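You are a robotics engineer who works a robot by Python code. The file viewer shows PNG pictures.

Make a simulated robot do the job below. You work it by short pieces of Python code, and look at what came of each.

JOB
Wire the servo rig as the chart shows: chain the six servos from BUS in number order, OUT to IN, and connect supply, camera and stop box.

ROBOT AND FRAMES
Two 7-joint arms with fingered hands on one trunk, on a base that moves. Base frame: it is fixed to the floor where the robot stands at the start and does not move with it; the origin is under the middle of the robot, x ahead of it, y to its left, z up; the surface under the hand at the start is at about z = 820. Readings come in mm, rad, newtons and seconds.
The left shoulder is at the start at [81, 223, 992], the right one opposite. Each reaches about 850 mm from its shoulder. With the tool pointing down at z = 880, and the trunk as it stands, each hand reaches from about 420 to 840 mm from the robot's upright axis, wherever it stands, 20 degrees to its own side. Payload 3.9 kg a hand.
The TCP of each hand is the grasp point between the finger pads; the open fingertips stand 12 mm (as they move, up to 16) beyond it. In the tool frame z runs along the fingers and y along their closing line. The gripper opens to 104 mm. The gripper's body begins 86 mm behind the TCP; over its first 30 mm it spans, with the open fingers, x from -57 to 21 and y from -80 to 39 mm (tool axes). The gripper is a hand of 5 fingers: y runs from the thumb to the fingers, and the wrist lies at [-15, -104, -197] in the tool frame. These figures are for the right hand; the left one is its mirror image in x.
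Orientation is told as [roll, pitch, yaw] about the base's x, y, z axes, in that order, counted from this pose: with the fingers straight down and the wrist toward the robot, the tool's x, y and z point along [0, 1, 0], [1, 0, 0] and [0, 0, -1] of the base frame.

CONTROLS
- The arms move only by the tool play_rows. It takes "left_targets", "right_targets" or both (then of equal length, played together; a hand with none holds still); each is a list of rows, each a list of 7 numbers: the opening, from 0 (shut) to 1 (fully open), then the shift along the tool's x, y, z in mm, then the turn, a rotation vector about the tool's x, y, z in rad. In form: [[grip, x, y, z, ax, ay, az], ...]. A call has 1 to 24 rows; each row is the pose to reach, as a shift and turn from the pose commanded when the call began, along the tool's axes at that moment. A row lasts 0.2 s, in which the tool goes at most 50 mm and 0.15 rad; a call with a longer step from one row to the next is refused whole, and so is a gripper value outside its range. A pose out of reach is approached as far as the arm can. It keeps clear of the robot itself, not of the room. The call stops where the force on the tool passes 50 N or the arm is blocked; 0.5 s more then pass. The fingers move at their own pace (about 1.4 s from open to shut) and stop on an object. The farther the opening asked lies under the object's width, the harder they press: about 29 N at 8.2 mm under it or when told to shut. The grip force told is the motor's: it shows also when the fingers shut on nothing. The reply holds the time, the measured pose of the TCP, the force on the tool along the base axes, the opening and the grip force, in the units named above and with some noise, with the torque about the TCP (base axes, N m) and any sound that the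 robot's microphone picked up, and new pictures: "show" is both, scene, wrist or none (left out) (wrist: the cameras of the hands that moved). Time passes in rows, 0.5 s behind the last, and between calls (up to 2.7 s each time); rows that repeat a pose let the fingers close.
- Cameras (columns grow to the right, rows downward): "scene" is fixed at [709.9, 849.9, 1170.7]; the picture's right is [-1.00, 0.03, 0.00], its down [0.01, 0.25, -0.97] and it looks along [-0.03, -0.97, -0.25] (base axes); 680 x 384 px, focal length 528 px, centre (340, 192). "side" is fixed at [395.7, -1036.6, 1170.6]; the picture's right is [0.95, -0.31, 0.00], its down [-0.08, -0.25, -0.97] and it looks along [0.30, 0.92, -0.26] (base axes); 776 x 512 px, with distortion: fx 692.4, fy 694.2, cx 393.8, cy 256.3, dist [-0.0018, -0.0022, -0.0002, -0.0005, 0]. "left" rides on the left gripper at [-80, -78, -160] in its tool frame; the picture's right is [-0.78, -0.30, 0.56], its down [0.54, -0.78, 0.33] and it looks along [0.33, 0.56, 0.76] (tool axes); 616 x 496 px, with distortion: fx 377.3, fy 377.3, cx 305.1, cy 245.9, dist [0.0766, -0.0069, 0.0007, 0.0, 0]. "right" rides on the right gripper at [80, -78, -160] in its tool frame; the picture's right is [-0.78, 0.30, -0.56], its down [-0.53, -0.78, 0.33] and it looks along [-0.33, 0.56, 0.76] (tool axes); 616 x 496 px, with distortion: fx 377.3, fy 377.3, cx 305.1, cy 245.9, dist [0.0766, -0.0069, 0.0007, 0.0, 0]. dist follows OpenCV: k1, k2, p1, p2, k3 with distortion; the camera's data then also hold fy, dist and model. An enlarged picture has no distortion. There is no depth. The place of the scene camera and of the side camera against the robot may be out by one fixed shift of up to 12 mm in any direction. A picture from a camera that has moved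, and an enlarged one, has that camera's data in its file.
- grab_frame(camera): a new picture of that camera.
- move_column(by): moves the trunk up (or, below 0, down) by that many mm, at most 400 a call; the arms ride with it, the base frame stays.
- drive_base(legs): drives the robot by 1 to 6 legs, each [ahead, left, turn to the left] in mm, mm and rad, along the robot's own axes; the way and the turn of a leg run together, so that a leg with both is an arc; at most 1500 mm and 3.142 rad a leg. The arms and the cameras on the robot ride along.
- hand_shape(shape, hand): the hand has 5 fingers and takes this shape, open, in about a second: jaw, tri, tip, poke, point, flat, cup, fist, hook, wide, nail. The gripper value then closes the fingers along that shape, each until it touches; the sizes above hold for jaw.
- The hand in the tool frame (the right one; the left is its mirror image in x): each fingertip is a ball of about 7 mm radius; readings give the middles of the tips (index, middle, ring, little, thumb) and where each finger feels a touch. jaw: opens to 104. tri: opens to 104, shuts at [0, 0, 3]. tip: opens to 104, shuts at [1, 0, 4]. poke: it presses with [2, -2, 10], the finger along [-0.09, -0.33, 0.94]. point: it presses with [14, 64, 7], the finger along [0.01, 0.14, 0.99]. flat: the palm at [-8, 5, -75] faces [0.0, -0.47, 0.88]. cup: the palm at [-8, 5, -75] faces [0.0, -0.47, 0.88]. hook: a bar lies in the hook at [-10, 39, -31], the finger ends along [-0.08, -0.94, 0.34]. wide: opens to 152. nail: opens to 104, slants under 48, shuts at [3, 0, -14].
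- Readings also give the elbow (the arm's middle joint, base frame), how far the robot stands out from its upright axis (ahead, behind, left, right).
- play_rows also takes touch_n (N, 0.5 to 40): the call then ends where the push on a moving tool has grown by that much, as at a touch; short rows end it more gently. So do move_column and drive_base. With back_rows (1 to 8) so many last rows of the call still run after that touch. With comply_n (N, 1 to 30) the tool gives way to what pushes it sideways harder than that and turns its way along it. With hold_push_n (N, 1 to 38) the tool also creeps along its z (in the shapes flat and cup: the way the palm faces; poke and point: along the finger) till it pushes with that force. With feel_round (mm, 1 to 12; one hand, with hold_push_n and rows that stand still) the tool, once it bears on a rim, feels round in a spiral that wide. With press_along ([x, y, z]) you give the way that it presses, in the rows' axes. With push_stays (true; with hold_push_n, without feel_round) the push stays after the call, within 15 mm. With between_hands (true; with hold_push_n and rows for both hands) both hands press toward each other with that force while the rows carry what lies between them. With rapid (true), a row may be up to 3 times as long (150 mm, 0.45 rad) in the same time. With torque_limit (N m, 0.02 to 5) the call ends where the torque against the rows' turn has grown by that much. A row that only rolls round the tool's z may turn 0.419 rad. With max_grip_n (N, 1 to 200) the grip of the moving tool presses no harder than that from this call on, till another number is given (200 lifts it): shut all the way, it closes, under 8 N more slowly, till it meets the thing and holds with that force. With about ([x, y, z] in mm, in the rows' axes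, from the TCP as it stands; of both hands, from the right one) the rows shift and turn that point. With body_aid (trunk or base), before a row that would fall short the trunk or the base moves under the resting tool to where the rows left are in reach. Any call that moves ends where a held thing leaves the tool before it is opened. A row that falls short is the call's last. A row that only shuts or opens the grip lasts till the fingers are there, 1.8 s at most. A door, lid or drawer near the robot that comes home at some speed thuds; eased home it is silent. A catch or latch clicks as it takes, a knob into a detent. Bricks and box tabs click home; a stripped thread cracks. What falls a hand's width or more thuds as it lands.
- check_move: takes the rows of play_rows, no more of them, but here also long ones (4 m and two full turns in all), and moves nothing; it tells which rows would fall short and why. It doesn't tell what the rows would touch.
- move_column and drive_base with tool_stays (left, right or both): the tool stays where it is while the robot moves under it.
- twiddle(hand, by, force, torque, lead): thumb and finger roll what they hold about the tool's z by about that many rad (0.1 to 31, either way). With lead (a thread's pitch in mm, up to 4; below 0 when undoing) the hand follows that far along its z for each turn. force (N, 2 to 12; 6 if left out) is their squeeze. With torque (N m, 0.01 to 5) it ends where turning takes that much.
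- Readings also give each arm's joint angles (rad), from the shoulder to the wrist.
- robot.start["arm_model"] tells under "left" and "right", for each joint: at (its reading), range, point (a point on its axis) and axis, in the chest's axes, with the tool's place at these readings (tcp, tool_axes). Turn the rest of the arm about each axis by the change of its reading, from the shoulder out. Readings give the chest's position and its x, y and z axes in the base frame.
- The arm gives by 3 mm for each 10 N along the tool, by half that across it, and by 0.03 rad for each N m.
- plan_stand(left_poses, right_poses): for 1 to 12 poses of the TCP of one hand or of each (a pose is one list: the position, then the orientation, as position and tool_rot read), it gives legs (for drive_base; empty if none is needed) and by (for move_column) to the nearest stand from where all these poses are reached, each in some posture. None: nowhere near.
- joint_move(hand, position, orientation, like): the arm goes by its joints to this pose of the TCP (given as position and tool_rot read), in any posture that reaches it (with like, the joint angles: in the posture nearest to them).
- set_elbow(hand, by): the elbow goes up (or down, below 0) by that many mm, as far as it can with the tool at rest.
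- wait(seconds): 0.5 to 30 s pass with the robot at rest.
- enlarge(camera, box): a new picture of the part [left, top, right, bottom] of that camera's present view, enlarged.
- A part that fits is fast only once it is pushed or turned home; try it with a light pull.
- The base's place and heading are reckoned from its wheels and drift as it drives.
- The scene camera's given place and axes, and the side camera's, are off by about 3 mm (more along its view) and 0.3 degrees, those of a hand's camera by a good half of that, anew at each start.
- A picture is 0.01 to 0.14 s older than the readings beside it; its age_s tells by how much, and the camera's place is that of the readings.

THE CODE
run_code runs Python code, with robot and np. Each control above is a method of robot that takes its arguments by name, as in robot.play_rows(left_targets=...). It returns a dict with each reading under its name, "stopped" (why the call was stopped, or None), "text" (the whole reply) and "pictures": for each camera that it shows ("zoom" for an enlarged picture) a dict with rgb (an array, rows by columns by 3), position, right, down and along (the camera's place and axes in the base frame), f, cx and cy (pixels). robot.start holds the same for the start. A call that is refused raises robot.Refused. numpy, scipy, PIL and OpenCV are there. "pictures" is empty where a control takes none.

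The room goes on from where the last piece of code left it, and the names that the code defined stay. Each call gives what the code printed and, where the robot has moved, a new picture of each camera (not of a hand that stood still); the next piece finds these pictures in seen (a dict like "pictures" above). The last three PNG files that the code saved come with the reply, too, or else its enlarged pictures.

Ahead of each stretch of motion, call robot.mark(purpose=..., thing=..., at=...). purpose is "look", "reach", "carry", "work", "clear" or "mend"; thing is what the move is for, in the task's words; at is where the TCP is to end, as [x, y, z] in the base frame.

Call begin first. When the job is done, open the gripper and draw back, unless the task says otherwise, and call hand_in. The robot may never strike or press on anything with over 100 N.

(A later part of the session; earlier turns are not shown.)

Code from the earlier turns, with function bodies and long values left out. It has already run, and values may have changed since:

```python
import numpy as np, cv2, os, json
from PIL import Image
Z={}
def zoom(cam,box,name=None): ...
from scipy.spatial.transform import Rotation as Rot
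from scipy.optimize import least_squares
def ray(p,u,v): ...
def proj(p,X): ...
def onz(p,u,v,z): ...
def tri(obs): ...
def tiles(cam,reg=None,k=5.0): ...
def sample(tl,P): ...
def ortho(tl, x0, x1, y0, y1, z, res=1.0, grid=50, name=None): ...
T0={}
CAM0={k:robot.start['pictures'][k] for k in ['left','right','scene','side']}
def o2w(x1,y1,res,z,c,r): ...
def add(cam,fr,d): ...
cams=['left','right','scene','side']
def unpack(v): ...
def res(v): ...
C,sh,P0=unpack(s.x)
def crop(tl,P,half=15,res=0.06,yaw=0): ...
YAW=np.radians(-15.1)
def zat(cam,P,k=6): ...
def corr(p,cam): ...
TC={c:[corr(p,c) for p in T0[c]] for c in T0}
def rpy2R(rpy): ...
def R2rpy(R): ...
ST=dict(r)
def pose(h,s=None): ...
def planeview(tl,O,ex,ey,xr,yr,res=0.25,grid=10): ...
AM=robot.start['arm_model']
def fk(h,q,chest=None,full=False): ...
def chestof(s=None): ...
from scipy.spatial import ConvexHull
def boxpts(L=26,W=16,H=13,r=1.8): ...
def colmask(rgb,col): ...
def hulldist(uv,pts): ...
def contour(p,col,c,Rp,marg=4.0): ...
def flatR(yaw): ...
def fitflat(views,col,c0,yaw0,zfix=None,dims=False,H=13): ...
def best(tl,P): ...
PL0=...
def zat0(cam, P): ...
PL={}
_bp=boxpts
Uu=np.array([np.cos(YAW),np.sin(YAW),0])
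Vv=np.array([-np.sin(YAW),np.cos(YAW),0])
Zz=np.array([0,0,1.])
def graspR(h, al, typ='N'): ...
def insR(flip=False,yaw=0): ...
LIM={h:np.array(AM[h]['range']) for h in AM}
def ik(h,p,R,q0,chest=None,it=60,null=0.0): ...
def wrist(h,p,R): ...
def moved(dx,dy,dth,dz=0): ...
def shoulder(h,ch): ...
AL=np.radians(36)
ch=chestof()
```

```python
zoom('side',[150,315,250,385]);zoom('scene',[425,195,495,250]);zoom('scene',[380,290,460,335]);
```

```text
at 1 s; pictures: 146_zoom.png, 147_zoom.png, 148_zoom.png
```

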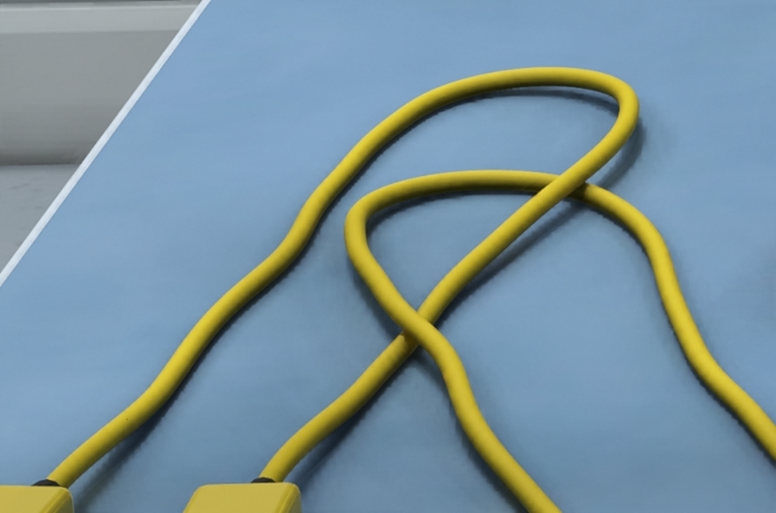

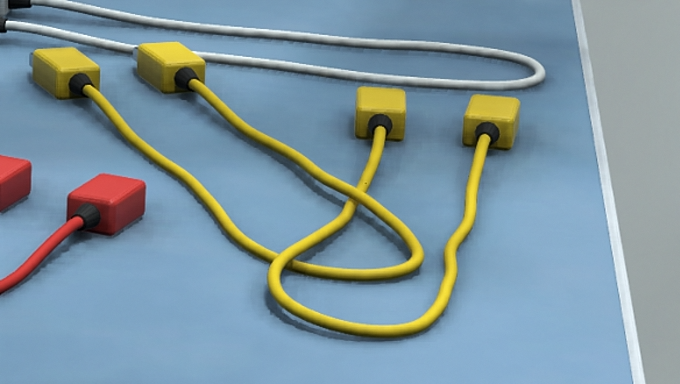

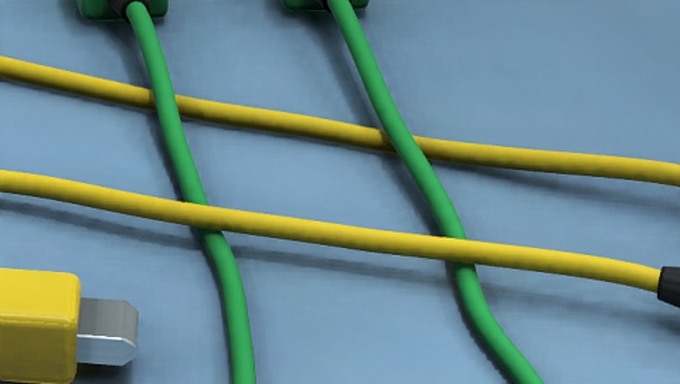

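```python
def plen(pts,res=0.8):
    from scipy.interpolate import splprep,splev
    P=np.array(pts,float)*res;t,_=splprep(P.T,s=0);Q=np.array(splev(np.linspace(0,1,400),t)).T;return np.linalg.norm(np.diff(Q,axis=0),axis=1).sum()
print('A',plen([(310,352),(313,280),(324,220),(332,150),(362,126),(389,160),(372,230),(362,300),(358,362)]))
print('B',plen([(365,520),(388,455),(410,395),(428,335),(462,312),(488,345),(462,410),(435,470),(407,540)]))
print('G',plen([(492,434),(380,435),(290,430),(250,462),(285,488),(380,483),(495,481)]))
print('R',plen([(900,512),(830,470),(770,420),(715,393),(684,420),(720,458),(790,505),(875,550)]))
print('C',plen([(1050,592),(950,607),(860,611),(820,650),(860,675),(950,657),(1055,640)]))
print('D',plen([(992,697),(915,667),(850,625),(800,611),(758,640),(810,675),(900,708),(980,737)]))
print('W',plen([(1120,568),(1095,650),(1055,730),(1045,775),(1075,797),(1108,765),(1135,700),(1165,590)]))
for nm,a,b in [('green knob',(538,432),(357,139)),('pin top',(196,406),(443,144)),('brass',(515,391),(363,138))]:
    print(nm,tri([(corr(CAM0['side'],'side'),*a),(corr(CAM0['scene'],'scene'),*b)]))
zoom('scene',[325,125,475,195]);
rng=np.random.default_rng(0)
def sols(h,p,R,ch,n=14,null=0.15):
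    out=[];lo,hi=LIM[h].T
    for i in range(n):
        q,ep,er=ik(h,p,R,lo+(hi-lo)*(0.15+0.7*rng.random(7)),ch,70,null)
        if ep<1 and er<0.01 and not any(np.abs(q-o).max()<0.3 for o in out): out.append(q)
    return out
def margin(h,q): return np.minimum(q-LIM[h][:,0],LIM[h][:,1]-q).min()
ch=moved(70,-110,0)
for nm,p,R in [('F2',PL['F2'][:3],flatR(PL['F2'][3])@graspR('right',AL)),('E1',PL['E1'][:3],flatR(PL['E1'][3])@graspR('right',AL)),('O4',P0['O4']+[0,0,20],insR()@graspR('right',AL)),('I5',P0['I5']+[0,0,20],insR()@graspR('right',AL))]:
    for q in sols('right',p,R,ch): print(nm,q,round(margin('right',q),2),'elbow',fk('right',q,ch,True)[2][3].round())
```

```text
A 398.349447115418
B 397.5120493919799
G 418.1264660764354
R 401.8216521115038
C 406.12120044145723
D 411.19430129840026
W 395.75486777532944
green knob (array([ 619.75, -671.35,  934.91]), [1.18, 1.18])
pin top (array([ 399.45, -561.49,  936.48]), [6.74, 6.74])
brass (array([ 610.95, -641.04,  946.89]), [6.6, 6.6])
F2 [ 1.61  0.7  -1.11  0.84  1.61 -0.9   0.38] 0.8 elbow [ 410. -529.  945.]
F2 [ 1.54  0.66 -0.91  0.84 -1.68  0.97 -2.76] 0.24 elbow [ 412. -521.  929.]
F2 [ 1.81 -0.07  1.61  0.84 -0.74 -1.29 -0.5 ] 0.33 elbow [ 480. -328.  987.]
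F2 [ 1.37  0.34  0.05  0.84  0.68 -1.31  0.17] 0.7 elbow [ 438. -442.  875.]
E1 [ 0.88  0.85 -0.23  1.76  1.24 -1.28  0.64] 0.73 elbow [ 296. -576.  827.]
E1 [ 1.66  1.23 -1.42  1.76  1.63 -0.72  0.73] 0.75 elbow [ 277. -635.  975.]
E1 [ 1.32  1.19 -0.99  1.76 -1.61  0.85 -2.41] 0.59 elbow [ 277. -630.  936.]
E1 [ 1.06  1.08 -0.61  1.76 -1.73  1.01 -2.43] 0.57 elbow [ 281. -616.  891.]
E1 [ 1.    0.04  0.52  1.76  0.47 -1.97  0.07] 0.04 elbow [ 388. -355.  766.]
E1 [ 1.28  1.18 -0.93  1.76  1.51 -0.87  0.73] 0.75 elbow [ 278. -629.  930.]
E1 [ 2.3  -0.26  2.24  1.76  1.99  1.39  1.86] 0.15 elbow [ 442. -265. 1130.]
E1 [-0.43  2.39  0.12  1.76  0.62  0.25  2.26] 0.17 elbow [ 320. -554. 1167.]
O4 [-0.64  2.28  0.81  2.12  0.59 -0.51  0.34] 0.29 elbow [ 335. -571. 1122.]
O4 [ 1.01  0.59 -0.43  2.12 -2.4   1.35  2.33] 0.39 elbow [ 355. -508.  805.]
O4 [ 1.47  0.95 -1.07  2.12  0.83 -0.98 -0.42] 0.39 elbow [ 347. -589.  931.]
O4 [-0.56  2.34  0.7   2.12 -2.66  0.47 -2.64] 0.21 elbow [ 334. -558. 1145.]
O4 [ 1.05  0.65 -0.49  2.12  0.76 -1.3  -0.76] 0.39 elbow [ 354. -524.  820.]
O4 [ 1.79  1.01 -1.46  2.12  0.82 -0.83 -0.24] 0.39 elbow [ 343. -599.  989.]
I5 [ 1.92  0.21 -1.62  1.56  0.68 -0.94  0.06] 0.61 elbow [ 475. -380. 1022.]
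I5 [ 1.43  0.08 -1.    1.56 -2.73  1.23  2.69] 0.13 elbow [ 459. -341.  879.]
I5 [ 1.53  0.13 -1.13  1.56  0.48 -1.17 -0.34] 0.53 elbow [ 467. -357.  907.]
at 1 s; pictures: 149_zoom.png
```

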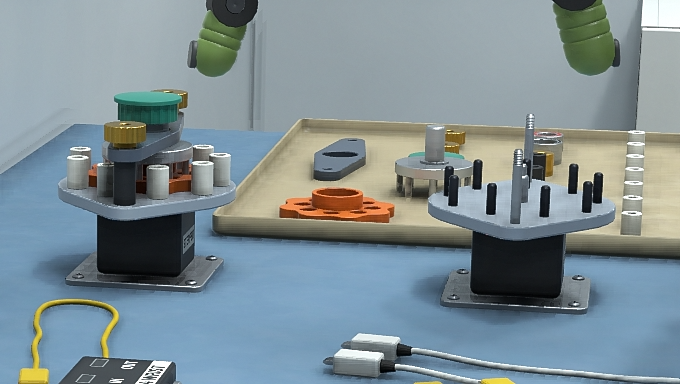

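```python
LOG=[]
def upd(r,quiet=False):
    global ST
    ST={**ST,**{k:v for k,v in r.items() if k not in('pictures','text')}};LOG.append({k:v for k,v in r.items() if k!='pictures'})
    if r.get('stopped'): print('STOPPED:',r['stopped'])
    return r
robot.mark(purpose='reach',thing='plug of a bus cable (far right)',at=[801,-410,830])
r=upd(robot.move_column(by=130));print(r['text'])
r=upd(robot.hand_shape(shape='tip',hand='right'));print(r['right_fingertips'])
```

```text
t: 3.2
left_position: [593.6, 122.5, 1203.3]
left_tool_rot: [0.003, 0.001, 0.0]
left_force: [0.1, -0.4, -0.8]
left_ft_torque: [0.0, 0.02, -0.01]
left_gripper_width: 104.0
left_grip_force: 0.0
left_shape: tip
left_fingertips: [[-0.9, 58.7, 2.0], [8.6, -4.2, -47.8], [25.6, -7.7, -54.9], [36.9, -7.7, -61.0], [0.0, -59.9, 1.8]]
left_joint angles: [1.707, 0.23, -0.688, 1.251, 0.74, -1.953, 0.586]
left_elbow: [349.9, 284.0, 1174.1]
right_position: [447.2, -321.9, 1180.8]
right_tool_rot: [0.004, 0.0, -0.002]
right_force: [-0.1, 0.2, 0.5]
right_ft_torque: [-0.03, 0.02, 0.04]
right_gripper_width: 103.7
right_grip_force: 0.2
right_shape: jaw
right_fingertips: [[6.2, 57.5, 3.4], [-10.9, 57.9, 4.2], [-28.0, 58.5, 0.1], [-43.2, 56.6, -19.3], [1.0, -59.8, 2.3]]
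right_joint angles: [1.682, 1.038, -0.766, 1.862, -1.787, 1.904, -2.471]
right_elbow: [208.1, -499.3, 1159.0]
trunk travel left (down, up): [-255.0, 136.0]
robot x, y, heading: [-1.3, 0.1, 0.003]
stands out: [661.0, 391.0, 362.0, 578.0]
chest position: [-8.1, -1.5, 1140.3]
chest axes: [[0.9975, 0.0001, -0.0703], [0.0, 1.0, 0.0013], [0.0703, -0.0013, 0.9975]]
[[1.1, 57.4, 2.5], [-9.9, -2.8, -45.0], [-24.8, -6.9, -52.2], [-37.3, -8.9, -57.5], [1.0, -59.8, 2.3]]
at 4 s; pictures: scene, right, left, side
```

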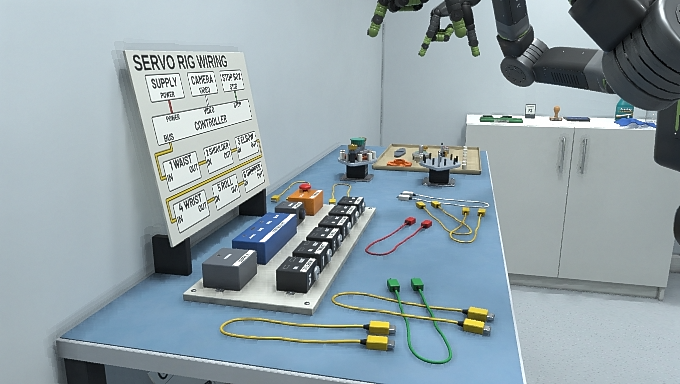

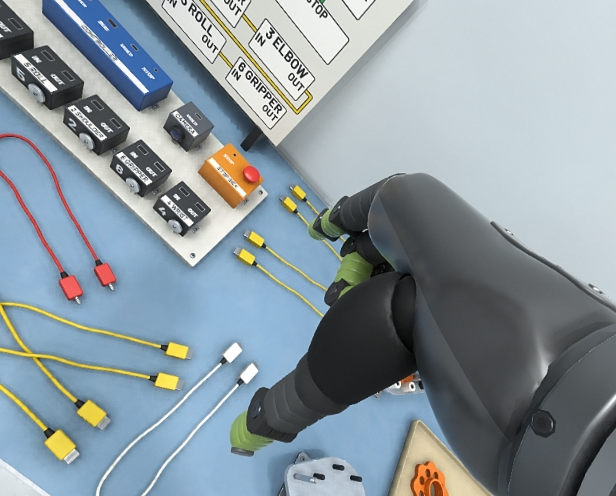

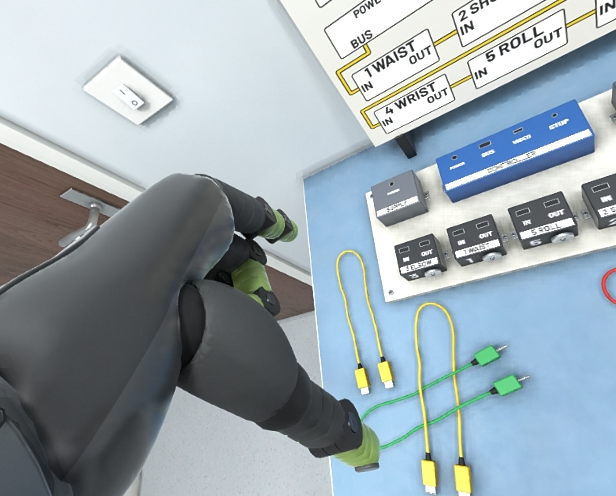

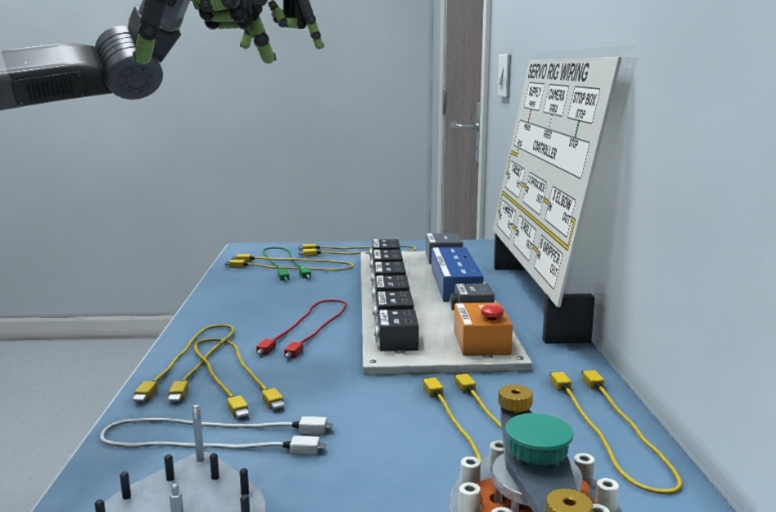

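```python
for i in range(3):
    g=robot.grab_frame(camera='right');p=g['pictures']['right'];print(p['position'],np.round(p['along'],4).tolist(),[k for k in g.keys()])
TYPE={n:'bus' for n in P0 if n[0] in 'IO' and n[1].isdigit()};TYPE.update(BUS='bus',VID='vid',CAM='vid',SUP='pow',POW='pow',STP='stp',SBX='stp')
def templ(t,res):
    h=10;s=np.arange(h,-h-1e-9,-res/3);V,U=np.meshgrid(s,s)
    if t in('bus','vid'):
        a,b={'bus':(14.5,6.9),'vid':(10.8,5.1)}[t];d=np.maximum(np.abs(V)-a/2,np.abs(U)-b/2)
    else: d=np.hypot(U,V)-{'pow':4.0,'stp':3.0}[t]
    T=((d<0)&(d>-0.65)).astype(np.float32);W=((d<0.9)&(d>-1.55)).astype(np.float32)
    n=int(round(2*h/res))+1
    T=cv2.resize(T,(n,n),interpolation=cv2.INTER_AREA);W=cv2.resize(W,(n,n),interpolation=cv2.INTER_AREA)
    return T,W
def findsock(p,P,t,yaw=None,search=5,res=0.1):
    yaw=YAW if yaw is None else yaw
    half=10+search;s=np.arange(half,-half-1e-9,-res);V,U=np.meshgrid(s,s);c,sn=np.cos(yaw),np.sin(yaw)
    G=np.stack([P[0]+U*c-V*sn,P[1]+U*sn+V*c,np.full_like(U,P[2])],-1)
    im=sample([p],G);g=im.min(-1).astype(np.float32)
    T,W=templ(t,res);T=cv2.GaussianBlur(T,(0,0),1.5)
    m=cv2.matchTemplate(g,T,cv2.TM_CCOEFF_NORMED,mask=(W>0.5).astype(np.float32));m=np.nan_to_num(m,nan=0,posinf=0,neginf=0);m[np.abs(m)>1.01]=0
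    i,j=np.unravel_index(m.argmax(),m.shape);sc=m[i,j]
    if 0<i<m.shape[0]-1 and 0<j<m.shape[1]-1:
        di=0.5*(m[i-1,j]-m[i+1,j])/(m[i-1,j]-2*sc+m[i+1,j]);dj=0.5*(m[i,j-1]-m[i,j+1])/(m[i,j-1]-2*sc+m[i,j+1])
    else: di=dj=0;sc=0
    du=search-(i+di)*res;dv=search-(j+dj)*res
    return np.array([P[0]+du*c-dv*sn,P[1]+du*sn+dv*c,P[2]]),float(sc),im
def camR(p): return np.stack([p['right'],p['down'],p['along']],1)
OBS=[]  # (cam,name,cam position,cam axes,ray in cam axes,stand)
STAND=0
def addobs(cam,p,names_,Pd=None,thr=0.6,pc=None,search=5,verbose=True):
    Pd=Pd or P0;pc=pc or p;out={}
    for n in names_:
        u,v=proj(pc,Pd[n]);h,w=p['rgb'].shape[:2];mg=8*p['f']/np.linalg.norm(Pd[n]-p['position'])
        if not(mg<u<w-mg and mg<v<h-mg) or (Pd[n]-p['position'])@p['along']<0: continue
        X,sc,_=findsock(pc,Pd[n],TYPE[n],search=search)
        if sc>thr:
            d=camR(pc).T@(X-pc['position']);OBS.append((cam,n,np.array(p['position']),camR(p),d/np.linalg.norm(d),STAND))
        out[n]=(np.round(X-Pd[n],1)[:2].tolist(),round(sc,2))
    if verbose: print(cam,out)
SN=list(TYPE)
for cam in T0:
    for n in SN:
        i=int(np.argmax([min(*(lambda uv,s:(uv[0],uv[1],s[1]-uv[0],s[0]-uv[1]))(proj(q,P0[n]),q['rgb'].shape)) for q in TC[cam]]))
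        addobs(cam,T0[cam][i],[n],pc=TC[cam][i],verbose=False)
print(len(OBS))
for cam,reg in(('left',[365,100,616,290]),('right',[0,10,270,240])):
    for q in tiles(cam,reg,4): addobs(cam,q,SN,search=7)
print(len(OBS))
```

```text
[ 368.2 -241.5 1340.7] [0.5569, -0.3324, -0.7612] ['stopped', 'text', 'taken', 'pictures']
[ 368.2 -241.5 1340.7] [0.5569, -0.3324, -0.7612] ['stopped', 'text', 'taken', 'pictures']
[ 368.2 -241.5 1340.7] [0.5569, -0.3324, -0.7612] ['stopped', 'text', 'taken', 'pictures']
55
left {'BUS': ([-1.5, -0.3], 0.97), 'SUP': ([-0.9, 0.2], 0.82), 'POW': ([-1.2, -0.3], 0.93)}
left {'I2': ([-2.1, -0.4], 0.96), 'I5': ([-1.8, -0.2], 0.96), 'O5': ([-1.9, -0.3], 0.96), 'BUS': ([-1.6, -0.3], 0.97), 'VID': ([-1.7, -0.4], 0.96), 'STP': ([-1.8, -0.7], 0.94)}
left {'I1': ([-1.4, 0.1], 0.97), 'I3': ([-1.2, 0.5], 0.96), 'O1': ([-1.7, -0.1], 0.97), 'O3': ([-1.5, 0.3], 0.96), 'SUP': ([-1.0, 0.2], 0.81)}
left {'I2': ([-2.2, -0.4], 0.97), 'I5': ([-1.8, -0.2], 0.96), 'O1': ([-1.7, -0.0], 0.97), 'O5': ([-2.0, -0.2], 0.95)}
right {'I2': ([0.8, 0.2], 0.97), 'I5': ([0.5, -0.3], 0.98), 'O1': ([0.3, -0.7], 0.98), 'O2': ([0.9, 0.4], 0.98), 'O5': ([0.6, -0.1], 0.97), 'BUS': ([-0.6, 0.0], 0.97), 'VID': ([-0.3, 0.3], 0.95)}
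right {'VID': ([-0.3, 0.3], 0.95), 'CAM': ([0.2, 0.9], 0.92), 'STP': ([-0.1, 0.5], 0.92)}
right {'I6': ([1.0, 0.6], 0.97), 'O2': ([0.8, 0.3], 0.97)}
right {'I4': ([1.3, 0.8], 0.98), 'I6': ([1.0, 0.5], 0.97), 'O4': ([1.4, 1.0], 0.97), 'O6': ([1.1, 0.6], 0.98), 'SBX': ([0.6, 1.2], 0.91)}
90
at 4 s; pictures: 161_zoom.png, 162_zoom.png, 163_zoom.png
```

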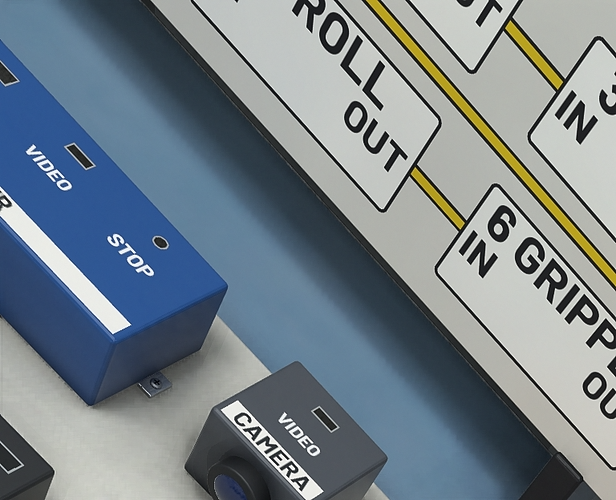

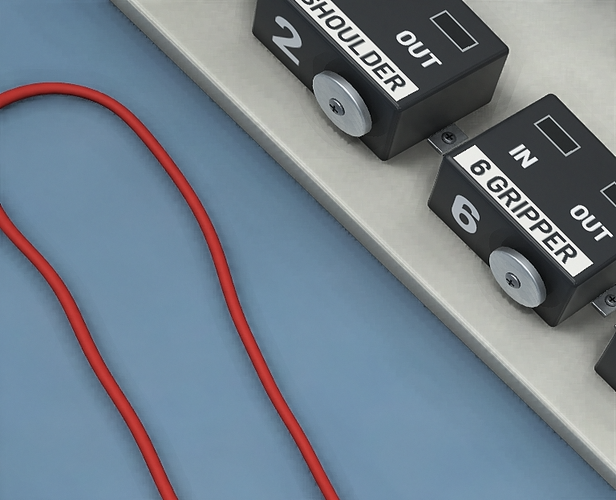

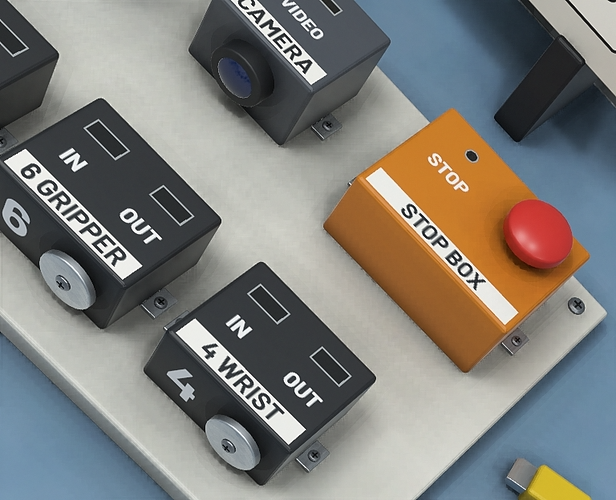

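```python
for h in('left','right'):
    p,R=pose(h);c=robot.grab_frame(camera=h)['pictures'][h];print(h,p,R.T@(c['position']-p),np.round(R.T@camR(c),4).tolist())
    p,R=pose(h,robot.start);c=robot.start['pictures'][h];print(h,p,R.T@(c['position']-p),np.round(R.T@camR(c),4).tolist())
print(robot.grab_frame(camera='left')['text'],robot.grab_frame(camera='left')['taken'])
CAL={c:(np.zeros(3),np.zeros(3)) for c in cams};SOFF={0:np.zeros(3)}
FRONT=['I3','O3','I1','O1','I5','O5','I2','O2','I6','O6','I4','O4'];BACK=['SUP','POW','BUS','VID','STP','CAM','SBX']
def sockets(g):
    yaw,U0,V0,pitch,gap,z1,z2=g[:7];u=np.array([np.cos(yaw),np.sin(yaw),0]);v=np.array([-np.sin(yaw),np.cos(yaw),0]);P={}
    for i,n in enumerate(FRONT): P[n]=u*U0+v*(V0-pitch*(i//2)-gap*(i%2))+Zz*z1
    for i,n in enumerate(BACK): P[n]=u*g[7+2*i]+v*g[8+2*i]+Zz*z2
    return P
G0=np.array([YAW,715.2,315.6,75.7,29.9,865.5,871.5]+sum([[P0[n]@Uu,P0[n]@Vv] for n in BACK],[]))
def standT(o,piv=np.array([700,-100,0.])):
    Rz=Rot.from_euler('z',o[2]).as_matrix();return Rz,piv-Rz@piv+np.array([o[0],o[1],0])
def bundle(verbose=True):
    global CAL,G0,SK,SOFF
    stands=sorted({o[5] for o in OBS if o[0] in('left','right')}-{0})
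    def up(x):
        cal={c:(x[6*i:6*i+3],x[6*i+3:6*i+6]) for i,c in enumerate(cams)};so={0:np.zeros(3)}
        for i,s in enumerate(stands): so[s]=x[45+3*i:48+3*i]
        return cal,x[24:45],so
    ci=np.array([cams.index(o[0]) for o in OBS]);POS=np.array([o[2] for o in OBS]);AX=np.array([o[3] for o in OBS]);D=np.array([o[4] for o in OBS])
    st=np.array([o[5] if o[0] in('left','right') else 0 for o in OBS])
    def f(x,raw=False):
        cal,g,so=up(x);P=sockets(g);X=np.array([P[o[1]] for o in OBS])
        t=np.array([cal[c][0] for c in cams])[ci];w=np.array([cal[c][1] for c in cams])[ci]
        o=POS+np.einsum('nij,nj->ni',AX,t);d=np.einsum('nij,nj->ni',AX,Rot.from_rotvec(w).apply(D))
        for s in stands:
            Rz,tt=standT(so[s]);m=st==s;o[m]=o[m]@Rz.T+tt;d[m]=d[m]@Rz.T
        e=np.cross(d,X-o)
        if raw: return np.linalg.norm(e,axis=1)
        r=[(e/np.where(ci<2,0.3,0.15)[:,None]).ravel()]
        for c in cams:
            hc=c in('left','right');r+=[cal[c][0]/(1.3 if hc else 6),cal[c][1]/np.radians(0.13 if hc else 0.25)]
        for s in stands: r.append(so[s]/np.array([20,20,0.03]))
        return np.concatenate(r)
    x0=np.concatenate([np.concatenate(CAL[c]) for c in cams]+[G0]+[SOFF.get(s,np.zeros(3)) for s in stands])
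    s=least_squares(f,x0,loss='soft_l1',f_scale=2,x_scale='jac');CAL,G0,SOFF=up(s.x);SK=sockets(G0)
    if verbose:
        e=f(s.x,True)
        for c in cams: print(c,CAL[c][0],np.degrees(CAL[c][1]),'rms',np.sqrt(np.mean(e[ci==cams.index(c)]**2)).round(2))
        print('yaw',np.degrees(G0[0]).round(2),G0[1:7],G0[7:].reshape(-1,2).tolist() and G0[7:],{k:(v[:2],round(np.degrees(v[2]),2)) for k,v in SOFF.items()})
bundle()
```

```text
left [ 592.9  122.7 1205.6] [ -80.06  -80.1  -159.32] [[-0.7756, 0.5362, 0.3332], [-0.2979, -0.7762, 0.5556], [0.5567, 0.3316, 0.7618]]
left [ 592.3  122.  1074.8] [ -78.16  -80.65 -158.94] [[-0.7752, 0.5368, 0.333], [-0.2977, -0.7753, 0.5569], [0.5573, 0.3326, 0.7609]]
right [ 447.3 -321.4 1180.2] [  80.38  -78.94 -160.34] [[-0.775, -0.5363, -0.3343], [0.2973, -0.7762, 0.556], [-0.5576, 0.3316, 0.761]]
right [ 445.9 -320.9 1049.8] [  79.7   -78.33 -162.44] [[-0.7777, -0.5329, -0.3335], [0.294, -0.7772, 0.5562], [-0.5557, 0.3346, 0.7612]]
taken 
left [ 0.38 -4.17  1.32] [-0.33 -0.22  0.02] rms 0.21
right [-1.02  2.19 -3.97] [0.11 0.17 0.06] rms 0.23
scene [-5.45  2.45 -5.92] [ 0.08  0.1  -0.26] rms 0.05
side [4.5  3.1  8.35] [-0.12 -0.11  0.1 ] rms 0.04
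yaw -15.12 [715.47 317.69  75.87  29.94 865.27 871.08] [826.26 313.02 826.21 218.09 826.25 178.11 826.2  138.19 826.2   98.3  826.29  13.38 826.32 -64.49] {0: (array([0., 0.]), np.float64(0.0))}
at 4 s; pictures: none, as the robot has not moved
```

```python
a=zoom('scene',[35,300,125,384],'w1');b=zoom('side',[570,300,776,512],'w2');c=zoom('right',[260,130,360,230],'w3')
```

```text
at 4 s; pictures: 168_zoom.png, 169_zoom.png, 170_zoom.png
```

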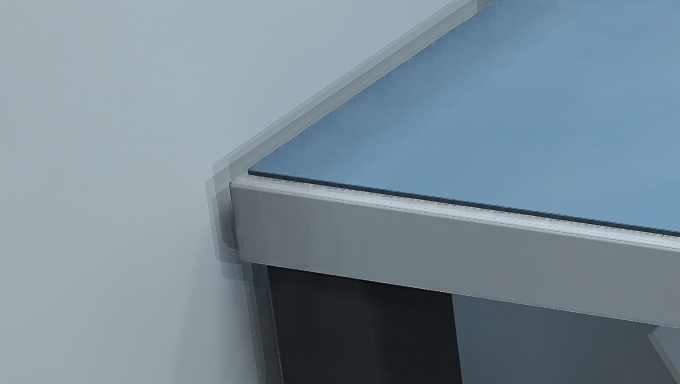

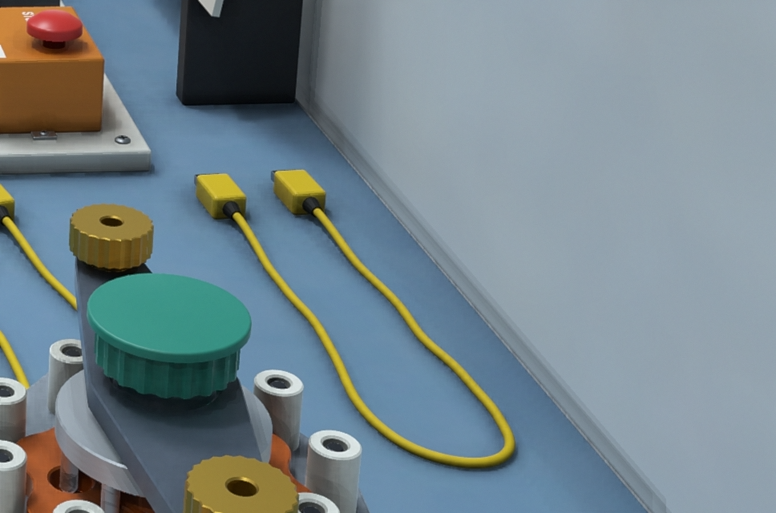

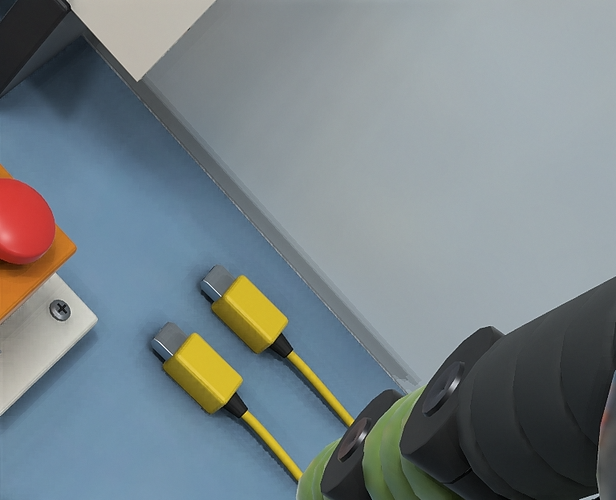

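```python
a=zoom('left',[70,40,190,140],'w1');b=zoom('side',[470,40,560,110],'w2');c=zoom('side',[480,200,640,360],'w3')
```

```text
at 4 s; pictures: 171_zoom.png, 172_zoom.png, 173_zoom.png
```

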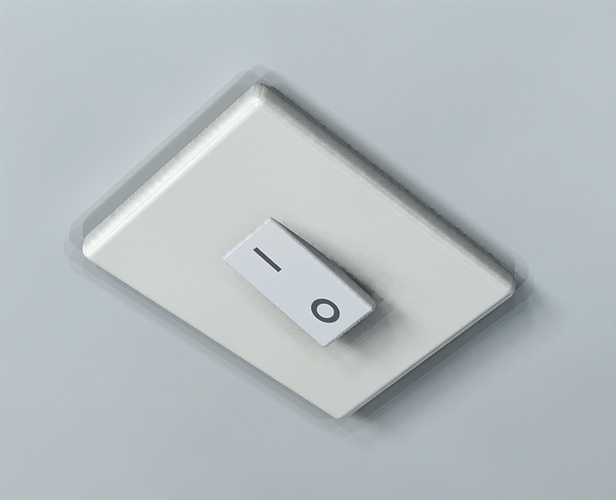

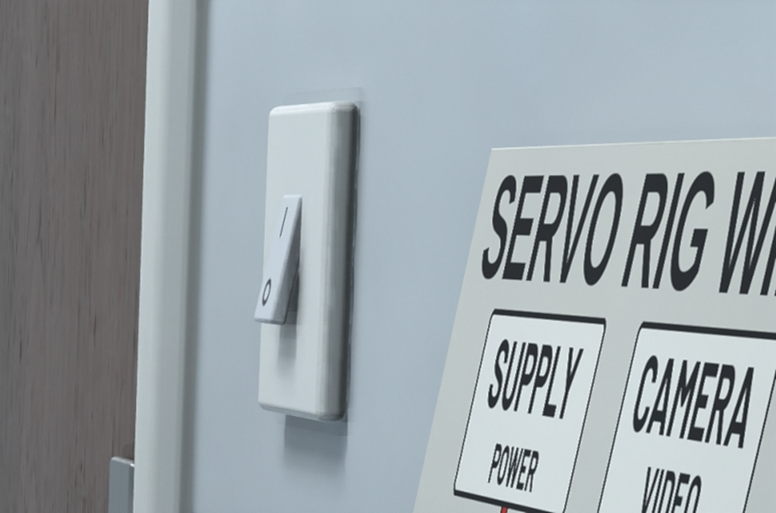

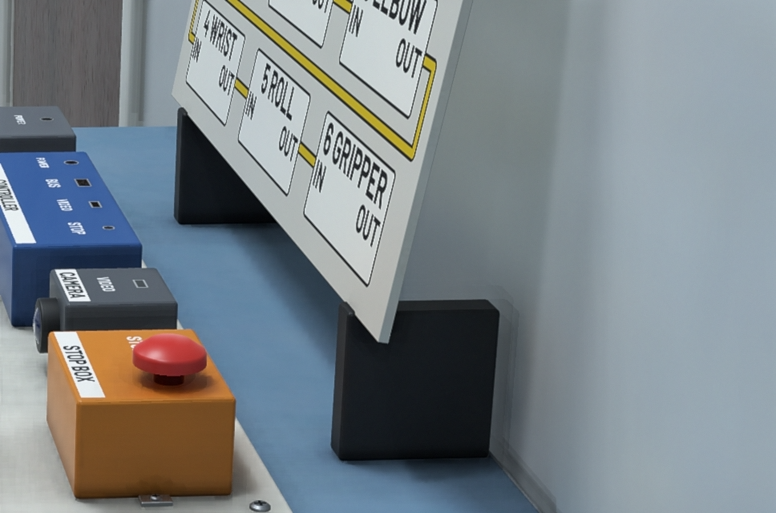

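```python
def UV(P): P=np.array(P);return np.array([P@Uu,P@Vv,P[2]]).round(1)
def W(U,V,z): return Uu*U+Vv*V+Zz*z
for a,b in [((268,260),(284,221)),((326,311),(267,292)),((258,95),(332,108)),((505,296),(320,415))]:
    X,e=tri([(Z['w1'],*a),(corr(Z['w2'],'side'),*b)]);print(UV(X),e)
sc=corr(CAM0['scene'],'scene');sd=corr(CAM0['side'],'side')
for nm,a,b in [('chart TL',(124.5,50),(529,60)),('TR',(240,52),(617,57)),('BL',(171,247),(493,231)),('BR',(269,185),(558,306)),('button',(305,185),(491,309))]:
    X,e=tri([(sc,*a),(sd,*b)]);print(nm,UV(X),e)
print(UV(onz(corr(Z['w3'],'side'),340,460,820)),UV(onz(corr(Z['w3'],'side'),489,457,820)))
for k in PL: print(k,UV(PL[k][:3]),round(np.degrees(PL[k][3]-YAW)))
```

```text
[ 956.2  585.7 1159.4] [0.25, 0.25]
[ 952.1  585.8 1139.9] [0.3, 0.3]
[ 960.   543.1 1190.2] [1.1, 1.1]
[ 960.4  547.2 1107.2] [0.05, 0.05]
chart TL [ 950.1  320.7 1177. ] [0.1, 0.1]
TR [ 952.5  -87.  1177. ] [0.26, 0.26]
BL [899.9 321.2 880.7] [1.73, 1.73]
BR [899.4 -96.9 882.4] [0.17, 0.17]
button [ 815.1 -106.3  884.4] [0.95, 0.95]
[895.5 -65.1 820. ] [956.6 -65.4 820. ]
A1 [561.8 391.8 824.3] 185
A2 [558.5 428.3 826.4] 185
B1 [436.  321.9 825.5] 171
B2 [438.5 357.8 825.4] 171
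G1 [561.9 256.8 825.8] -72
G2 [526.8 245.1 826. ] -74
R1 [572.7 -79.9 825.9] -109
R2 [536.9 -67.7 826.2] -109
C1 [ 561.8 -210.7  825.6] -64
C2 [ 527.6 -226.4  825.9] -65
D1 [ 457.3 -186.6  828.2] -90
D2 [ 422.1 -185.6  827.1] -96
E1 [ 735.2 -194.1  825.1] 102
E2 [ 772.2 -186.   825. ] 103
F1 [ 880.6 -186.9  824.6] 94
F2 [ 918.5 -184.5  824.6] 94
W1 [ 608.3 -271.1  825.3] -8
W2 [ 603.1 -308.9  825.5] -8
at 4 s; pictures: none, as the robot has not moved
```

```python
AL=np.radians(40)
robot.mark(purpose='reach',thing='plug of a bus cable (far right)',at=[801,-410,830])
t_=ST['t'];r=upd(robot.drive_base(legs=[[130,-120,0]]));print(r['text'])
```

```text
STOPPED: stopped in leg 1: the robot was blocked (the scanner: something stands in the base's way); the commanded pose is now the measured one
t: 10.0
left_position: [695.4, 27.5, 1204.2]
left_tool_rot: [-0.002, 0.004, -0.001]
left_force: [0.4, -0.4, -0.5]
left_ft_torque: [0.04, 0.01, 0.0]
left_gripper_width: 104.0
left_grip_force: 0.0
left_shape: tip
left_fingertips: [[-0.9, 58.7, 2.0], [8.6, -4.2, -47.8], [25.6, -7.7, -54.9], [36.9, -7.7, -61.0], [0.0, -59.9, 1.8]]
left_joint angles: [1.71, 0.23, -0.686, 1.25, 0.744, -1.957, 0.588]
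left_elbow: [453.8, 190.4, 1173.4]
right_position: [548.9, -416.1, 1181.3]
right_tool_rot: [0.0, 0.0, 0.0]
right_force: [0.6, -0.8, 0.0]
right_ft_torque: [-0.03, -0.01, 0.01]
right_gripper_width: 104.0
right_grip_force: 0.0
right_shape: tip
right_fingertips: [[1.5, 58.2, 2.0], [-8.7, -2.3, -47.3], [-25.4, -6.9, -55.8], [-35.9, -8.1, -60.8], [-0.2, -59.6, 2.3]]
right_joint angles: [1.686, 1.037, -0.766, 1.862, -1.785, 1.908, -2.475]
right_elbow: [309.3, -594.4, 1161.8]
trunk travel left (down, up): [-255.0, 136.0]
robot x, y, heading: [101.8, -93.9, -0.003]
stands out: [660.0, 391.0, 362.0, 578.0]
chest position: [96.6, -95.6, 1139.5]
chest axes: [[0.9976, -0.0015, -0.0699], [0.0016, 1.0, 0.0012], [0.0699, -0.0013, 0.9976]]
stops so far: 1
stopped in leg 1: the robot was blocked (the scanner: something stands in the base's way); the commanded pose is now the measured one
at 10 s; pictures: scene, right, left, side
```

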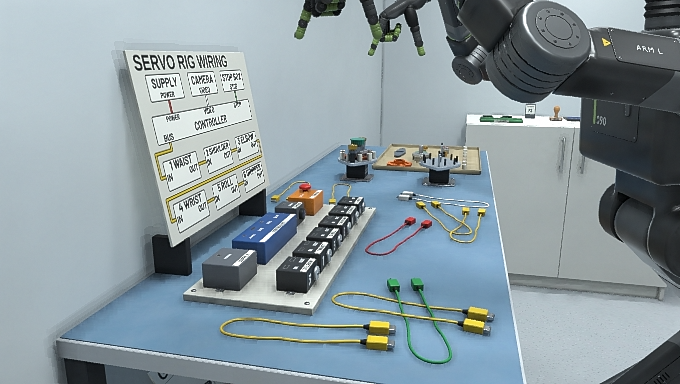

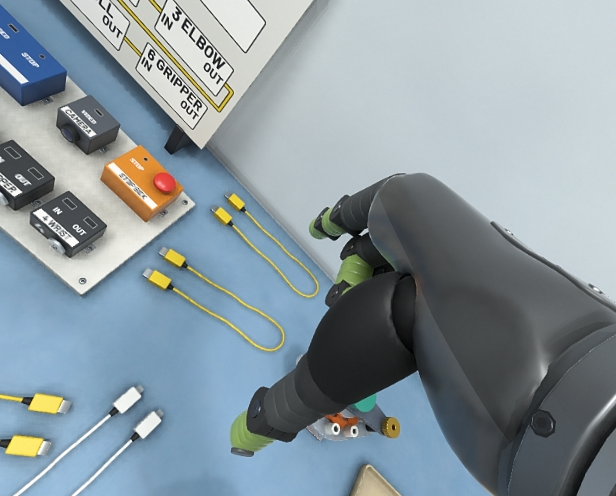

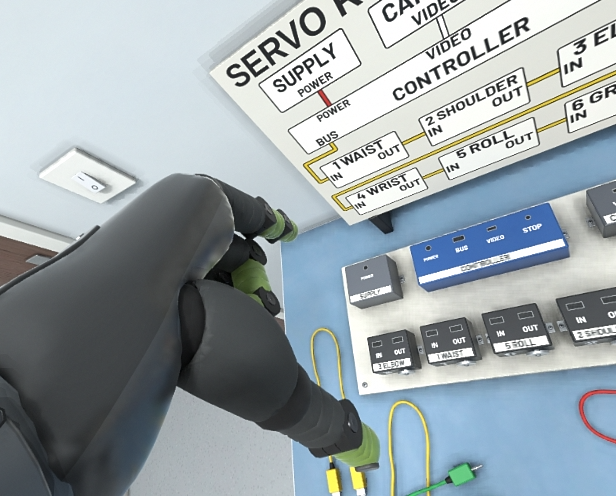

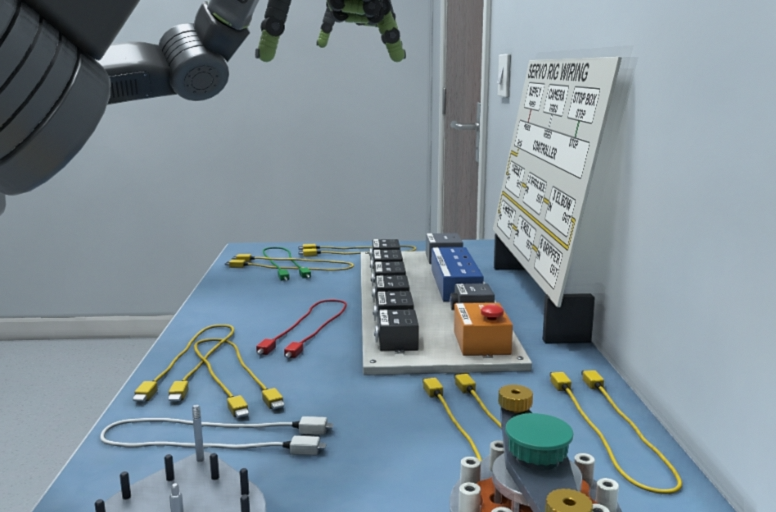

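```python
STAND=1
for cam,reg in(('left',[340,200,616,380]),('right',[0,80,200,270])):
    for q in tiles(cam,reg,4): addobs(cam,q,SN,Pd=SK,search=9)
bundle()
for h in('left','right'):
    p,R=pose(h);c=robot.grab_frame(camera=h)['pictures'][h];print(h,p,R.T@(c['position']-p),np.round(R.T@camR(c),4).tolist())
ch=chestof()
for k in('F1','F2','E1','E2'):
    R=flatR(PL[k][3])@graspR('right',AL);w=wrist('right',PL[k][:3],R);print(k,w,np.linalg.norm(w-shoulder('right',ch)))
    print(robot.plan_stand(right_poses=[list(map(float,list(PL[k][:3]+[0,0,4])+list(R2rpy(R))))])['text'])
Image.fromarray(np.zeros((8,8,3),np.uint8)).save('a.png')
```

```text
left {'BUS': ([-0.7, -1.8], 0.96), 'SUP': ([-0.3, -1.3], 0.83), 'POW': ([-0.6, -1.7], 0.92)}
left {'I2': ([-1.5, -1.8], 0.95), 'O2': ([-1.5, -1.9], 0.66), 'O5': ([-1.3, -1.7], 0.95), 'VID': ([-0.9, -2.1], 0.97), 'STP': ([-1.0, -2.3], 0.93)}
left {'I1': ([-1.1, -1.1], 0.95), 'I3': ([-0.9, -0.7], 0.95), 'O1': ([-1.2, -1.3], 0.96), 'O3': ([-0.9, -0.9], 0.96), 'SUP': ([-0.4, -1.3], 0.83)}
left {'I2': ([-1.5, -1.8], 0.96), 'I5': ([-1.3, -1.5], 0.96), 'O2': ([-1.6, -1.8], 0.66), 'O5': ([-1.4, -1.6], 0.96)}
right {'I6': ([2.8, -1.5], 0.97), 'O6': ([2.9, -1.3], 0.97), 'CAM': ([2.1, -1.4], 0.92), 'SBX': ([2.3, -0.9], 0.91)}
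right {'CAM': ([2.1, -1.4], 0.92), 'SBX': ([2.3, -1.0], 0.91)}
right {'I4': ([2.9, -1.1], 0.97), 'I6': ([2.7, -1.5], 0.98), 'O4': ([3.0, -0.9], 0.97), 'O6': ([2.8, -1.4], 0.97), 'SBX': ([2.2, -1.0], 0.91)}
right {'I4': ([2.9, -1.1], 0.97), 'O4': ([3.0, -0.9], 0.96), 'SBX': ([2.2, -1.0], 0.91)}
left [-0.08 -3.24  1.88] [-0.18 -0.21 -0.02] rms 0.24
right [-0.58  3.54 -3.69] [0.22 0.2  0.1 ] rms 0.23
scene [-6.49  3.2  -9.72] [ 0.08  0.1  -0.22] rms 0.05
side [5.29 3.88 4.3 ] [-0.12 -0.09  0.07] rms 0.04
yaw -15.13 [716.67 318.8   76.18  30.08 864.23 870.13] [827.97 314.1  827.9  218.76 827.92 178.63 827.87 138.54 827.87  98.48 827.95  13.26 827.92 -64.84] {0: (array([0., 0.]), np.float64(0.0)), 1: (array([-1.05,  0.23]), np.float64(-0.02))}
left [ 695.4   27.5 1204.2] [ -79.7   -79.36 -160.52] [[-0.7752, 0.5346, 0.3366], [-0.2943, -0.7771, 0.5563], [0.5589, 0.3322, 0.7598]]
right [ 548.9 -416.1 1181.3] [  80.8  -78.1 -161.1] [[-0.7764, -0.5344, -0.3341], [0.2959, -0.7772, 0.5552], [-0.5564, 0.3322, 0.7616]]
F1 [ 673.11 -525.59  965.9 ] 603.0867489108065
legs: []
by: -200.0
F2 [ 709.96 -532.85  965.84] 638.6985412262603
legs: []
by: -200.0
E1 [ 549.11 -512.22  966.34] 489.6257542879795
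legs: []
by: 0.0
E2 [ 587.07 -514.09  966.31] 522.9438562613556
legs: []
by: -100.0
at 10 s; pictures: scene, side, a.png
```

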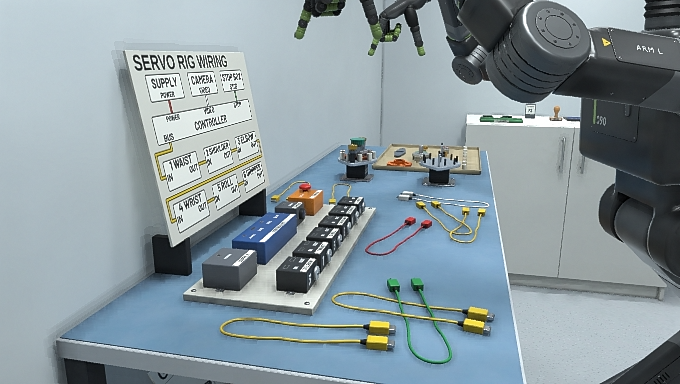

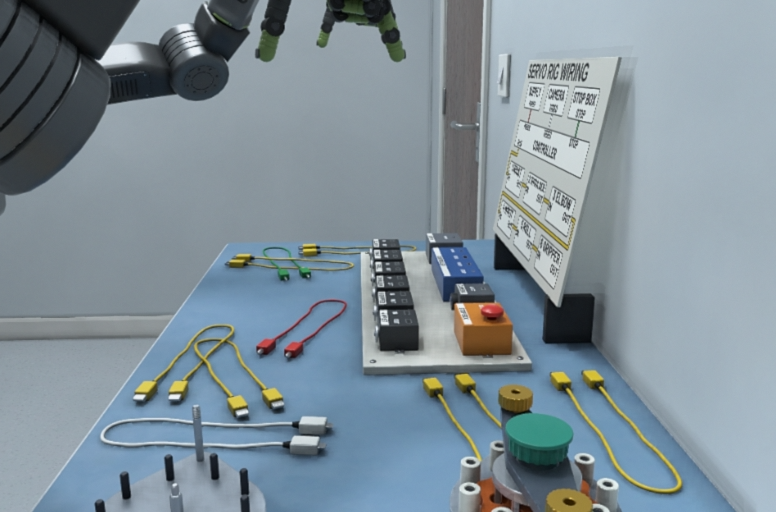

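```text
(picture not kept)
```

```python
from scipy.spatial.transform import Slerp
r=upd(robot.move_column(by=-80));print(r['text'])
ch=chestof()
def densify(wps,blend=0.45,n=40):
    # wps: list of (p,R,g); corner-blended polyline
    P=np.array([w[0] for w in wps],float);G=np.array([w[2] for w in wps],float);Rs=Rot.from_matrix([w[1] for w in wps]);m=len(wps)-1
    sl=Slerp(np.arange(m+1),Rs);s=np.linspace(0,m,n*m+1)
    p=np.stack([np.interp(s,np.arange(m+1),P[:,i]) for i in range(3)],1);q=sl(s);g=np.interp(s,np.arange(m+1),G)
    c=np.concatenate([[0],np.cumsum(np.maximum(np.linalg.norm(np.diff(p,axis=0),axis=1),250*(q[:-1].inv()*q[1:]).magnitude())+1e-6)]);ck=c[::n]
    cs=np.linspace(0,c[-1],400);s2=np.interp(cs,c,s)
    p=np.stack([np.interp(s2,np.arange(m+1),P[:,i]) for i in range(3)],1);Q=sl(s2).as_quat();g=np.interp(s2,np.arange(m+1),G)
    for k in range(1,m):
        b=blend*min(ck[k]-ck[k-1],ck[k+1]-ck[k]);idx=np.nonzero(np.abs(cs-ck[k])<b)[0]
        if len(idx)<3: continue
        t=np.linspace(0,1,len(idx))[:,None];p[idx]=(1-t)**2*p[idx[0]]+2*t*(1-t)*P[k]+t**2*p[idx[-1]]
        r0,r1=Rot.from_quat(Q[idx[0]]),Rot.from_quat(Q[idx[-1]]);a=(Rs[k].inv()*r0).as_rotvec();bb=(Rs[k].inv()*r1).as_rotvec()
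        Q[idx]=(Rs[k]*Rot.from_rotvec((1-t)**2*a+t**2*bb)).as_quat()
    return p,Rot.from_quat(Q),g
def timed(wps,v=38,w=0.125,nmin=2,blend=0.45,ramp=2.5):
    p,q,g=densify(wps,blend)
    c=np.concatenate([[0],np.cumsum(np.maximum(np.linalg.norm(np.diff(p,axis=0),axis=1)/v,(q[:-1].inv()*q[1:]).magnitude()/w)+1e-9)])
    N=nmin
    while True:
        k=np.arange(N)+0.5;sp=np.minimum(1,np.minimum(k,N-k)/ramp+0.1)
        if sp.sum()>=c[-1]: break
        N+=1
    cs=np.cumsum(sp)/sp.sum()*c[-1];x=np.interp(cs,c,np.arange(len(c)));sl=Slerp(np.arange(len(c)),q)
    return [(np.array([np.interp(a,np.arange(len(c)),p[:,i]) for i in range(3)]),sl(min(a,len(c)-1)).as_matrix(),float(np.interp(a,np.arange(len(c)),g))) for a in x]
def torows(seq,p0,R0_):
    return [[float(np.clip(g,0,1))]+list(map(float,R0_.T@(p-p0)))+list(map(float,Rot.from_matrix(R0_.T@R).as_rotvec())) for p,R,g in seq]
def simarm(h,seq,q0=None,ch=None,every=3):
    q=np.array(q0 if q0 is not None else ST[h+'_joint angles']);ch=ch or chestof()
    for i,(p,R,g) in enumerate(seq):
        q,ep,er=ik(h,p,R,q,ch)
        if i%every==0 or i==len(seq)-1 or ep>1: print(i,p.round(),q,'m',round(margin(h,q),2),'el',fk(h,q,ch,True)[2][3].round(),'err',round(ep,1),round(er,3))
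    return q
Rg=flatR(PL['F1'][3])@graspR('right',AL);pg=PL['F1'][:3]+[0,0,4];ph=pg-Rg[:,2]*40+[0,0,25]
S=sols('right',ph,Rg,ch,24)
for q in S: print(q,round(margin('right',q),2),'elbow',fk('right',q,ch,True)[2][3].round())
```

```text
t: 11.6
left_position: [694.0, 27.9, 1127.2]
left_tool_rot: [0.004, 0.0, 0.0]
left_force: [-0.4, 0.5, -0.3]
left_ft_torque: [0.02, -0.06, 0.0]
left_gripper_width: 104.0
left_grip_force: 0.0
left_shape: tip
left_fingertips: [[-0.9, 58.7, 2.0], [8.6, -4.2, -47.8], [25.6, -7.7, -54.9], [36.9, -7.7, -61.0], [0.0, -59.9, 1.8]]
left_joint angles: [1.829, 0.278, -0.716, 1.367, 0.826, -2.018, 0.672]
left_elbow: [475.5, 204.8, 1092.3]
right_position: [547.7, -415.7, 1103.8]
right_tool_rot: [0.002, -0.002, -0.003]
right_force: [0.2, 0.2, 0.5]
right_ft_torque: [-0.02, -0.01, 0.01]
right_gripper_width: 104.0
right_grip_force: 0.1
right_shape: tip
right_fingertips: [[1.5, 58.2, 2.0], [-8.7, -2.3, -47.3], [-25.4, -6.9, -55.8], [-35.9, -8.1, -60.8], [-0.2, -59.6, 2.3]]
right_joint angles: [1.784, 1.061, -0.696, 1.932, -1.733, 1.97, -2.429]
right_elbow: [330.9, -598.6, 1074.7]
trunk travel left (down, up): [-175.0, 216.0]
robot x, y, heading: [101.8, -93.9, -0.003]
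stands out: [658.0, 424.0, 377.0, 583.0]
chest position: [122.4, -96.3, 1055.1]
chest axes: [[0.9857, -0.0014, -0.1687], [0.0017, 1.0, 0.0011], [0.1687, -0.0014, 0.9857]]
stops so far: 1
[ 1.22  0.16  0.6   1.09  0.34 -1.59 -0.03] 0.42 elbow [ 447. -382.  905.]
[ 2.12  0.11  2.44  1.09 -1.39 -1.07 -0.89] 0.12 elbow [ 465. -368. 1157.]
[-0.89  2.53  0.21  1.09  0.61  0.55  2.54] 0.03 elbow [ 403. -503. 1166.]
[ 1.32  0.86 -0.85  1.09 -1.58  0.96 -2.72] 0.28 elbow [ 370. -557.  970.]
[ 1.15  0.66 -0.31  1.09  1.18 -1.21  0.37] 0.8 elbow [ 387. -515.  918.]
[ 1.42  0.9  -1.06  1.09  1.69 -0.88  0.42] 1.05 elbow [ 367. -565.  991.]
[ 2.15  0.8  -2.5   1.09 -0.12  0.49  2.98] 0.03 elbow [ 383. -545. 1128.]
[ 1.47  0.92 -1.16  1.09 -1.39  0.84 -2.73] 0.27 elbow [ 366. -568. 1000.]
at 12 s; pictures: scene, right, left, side
```

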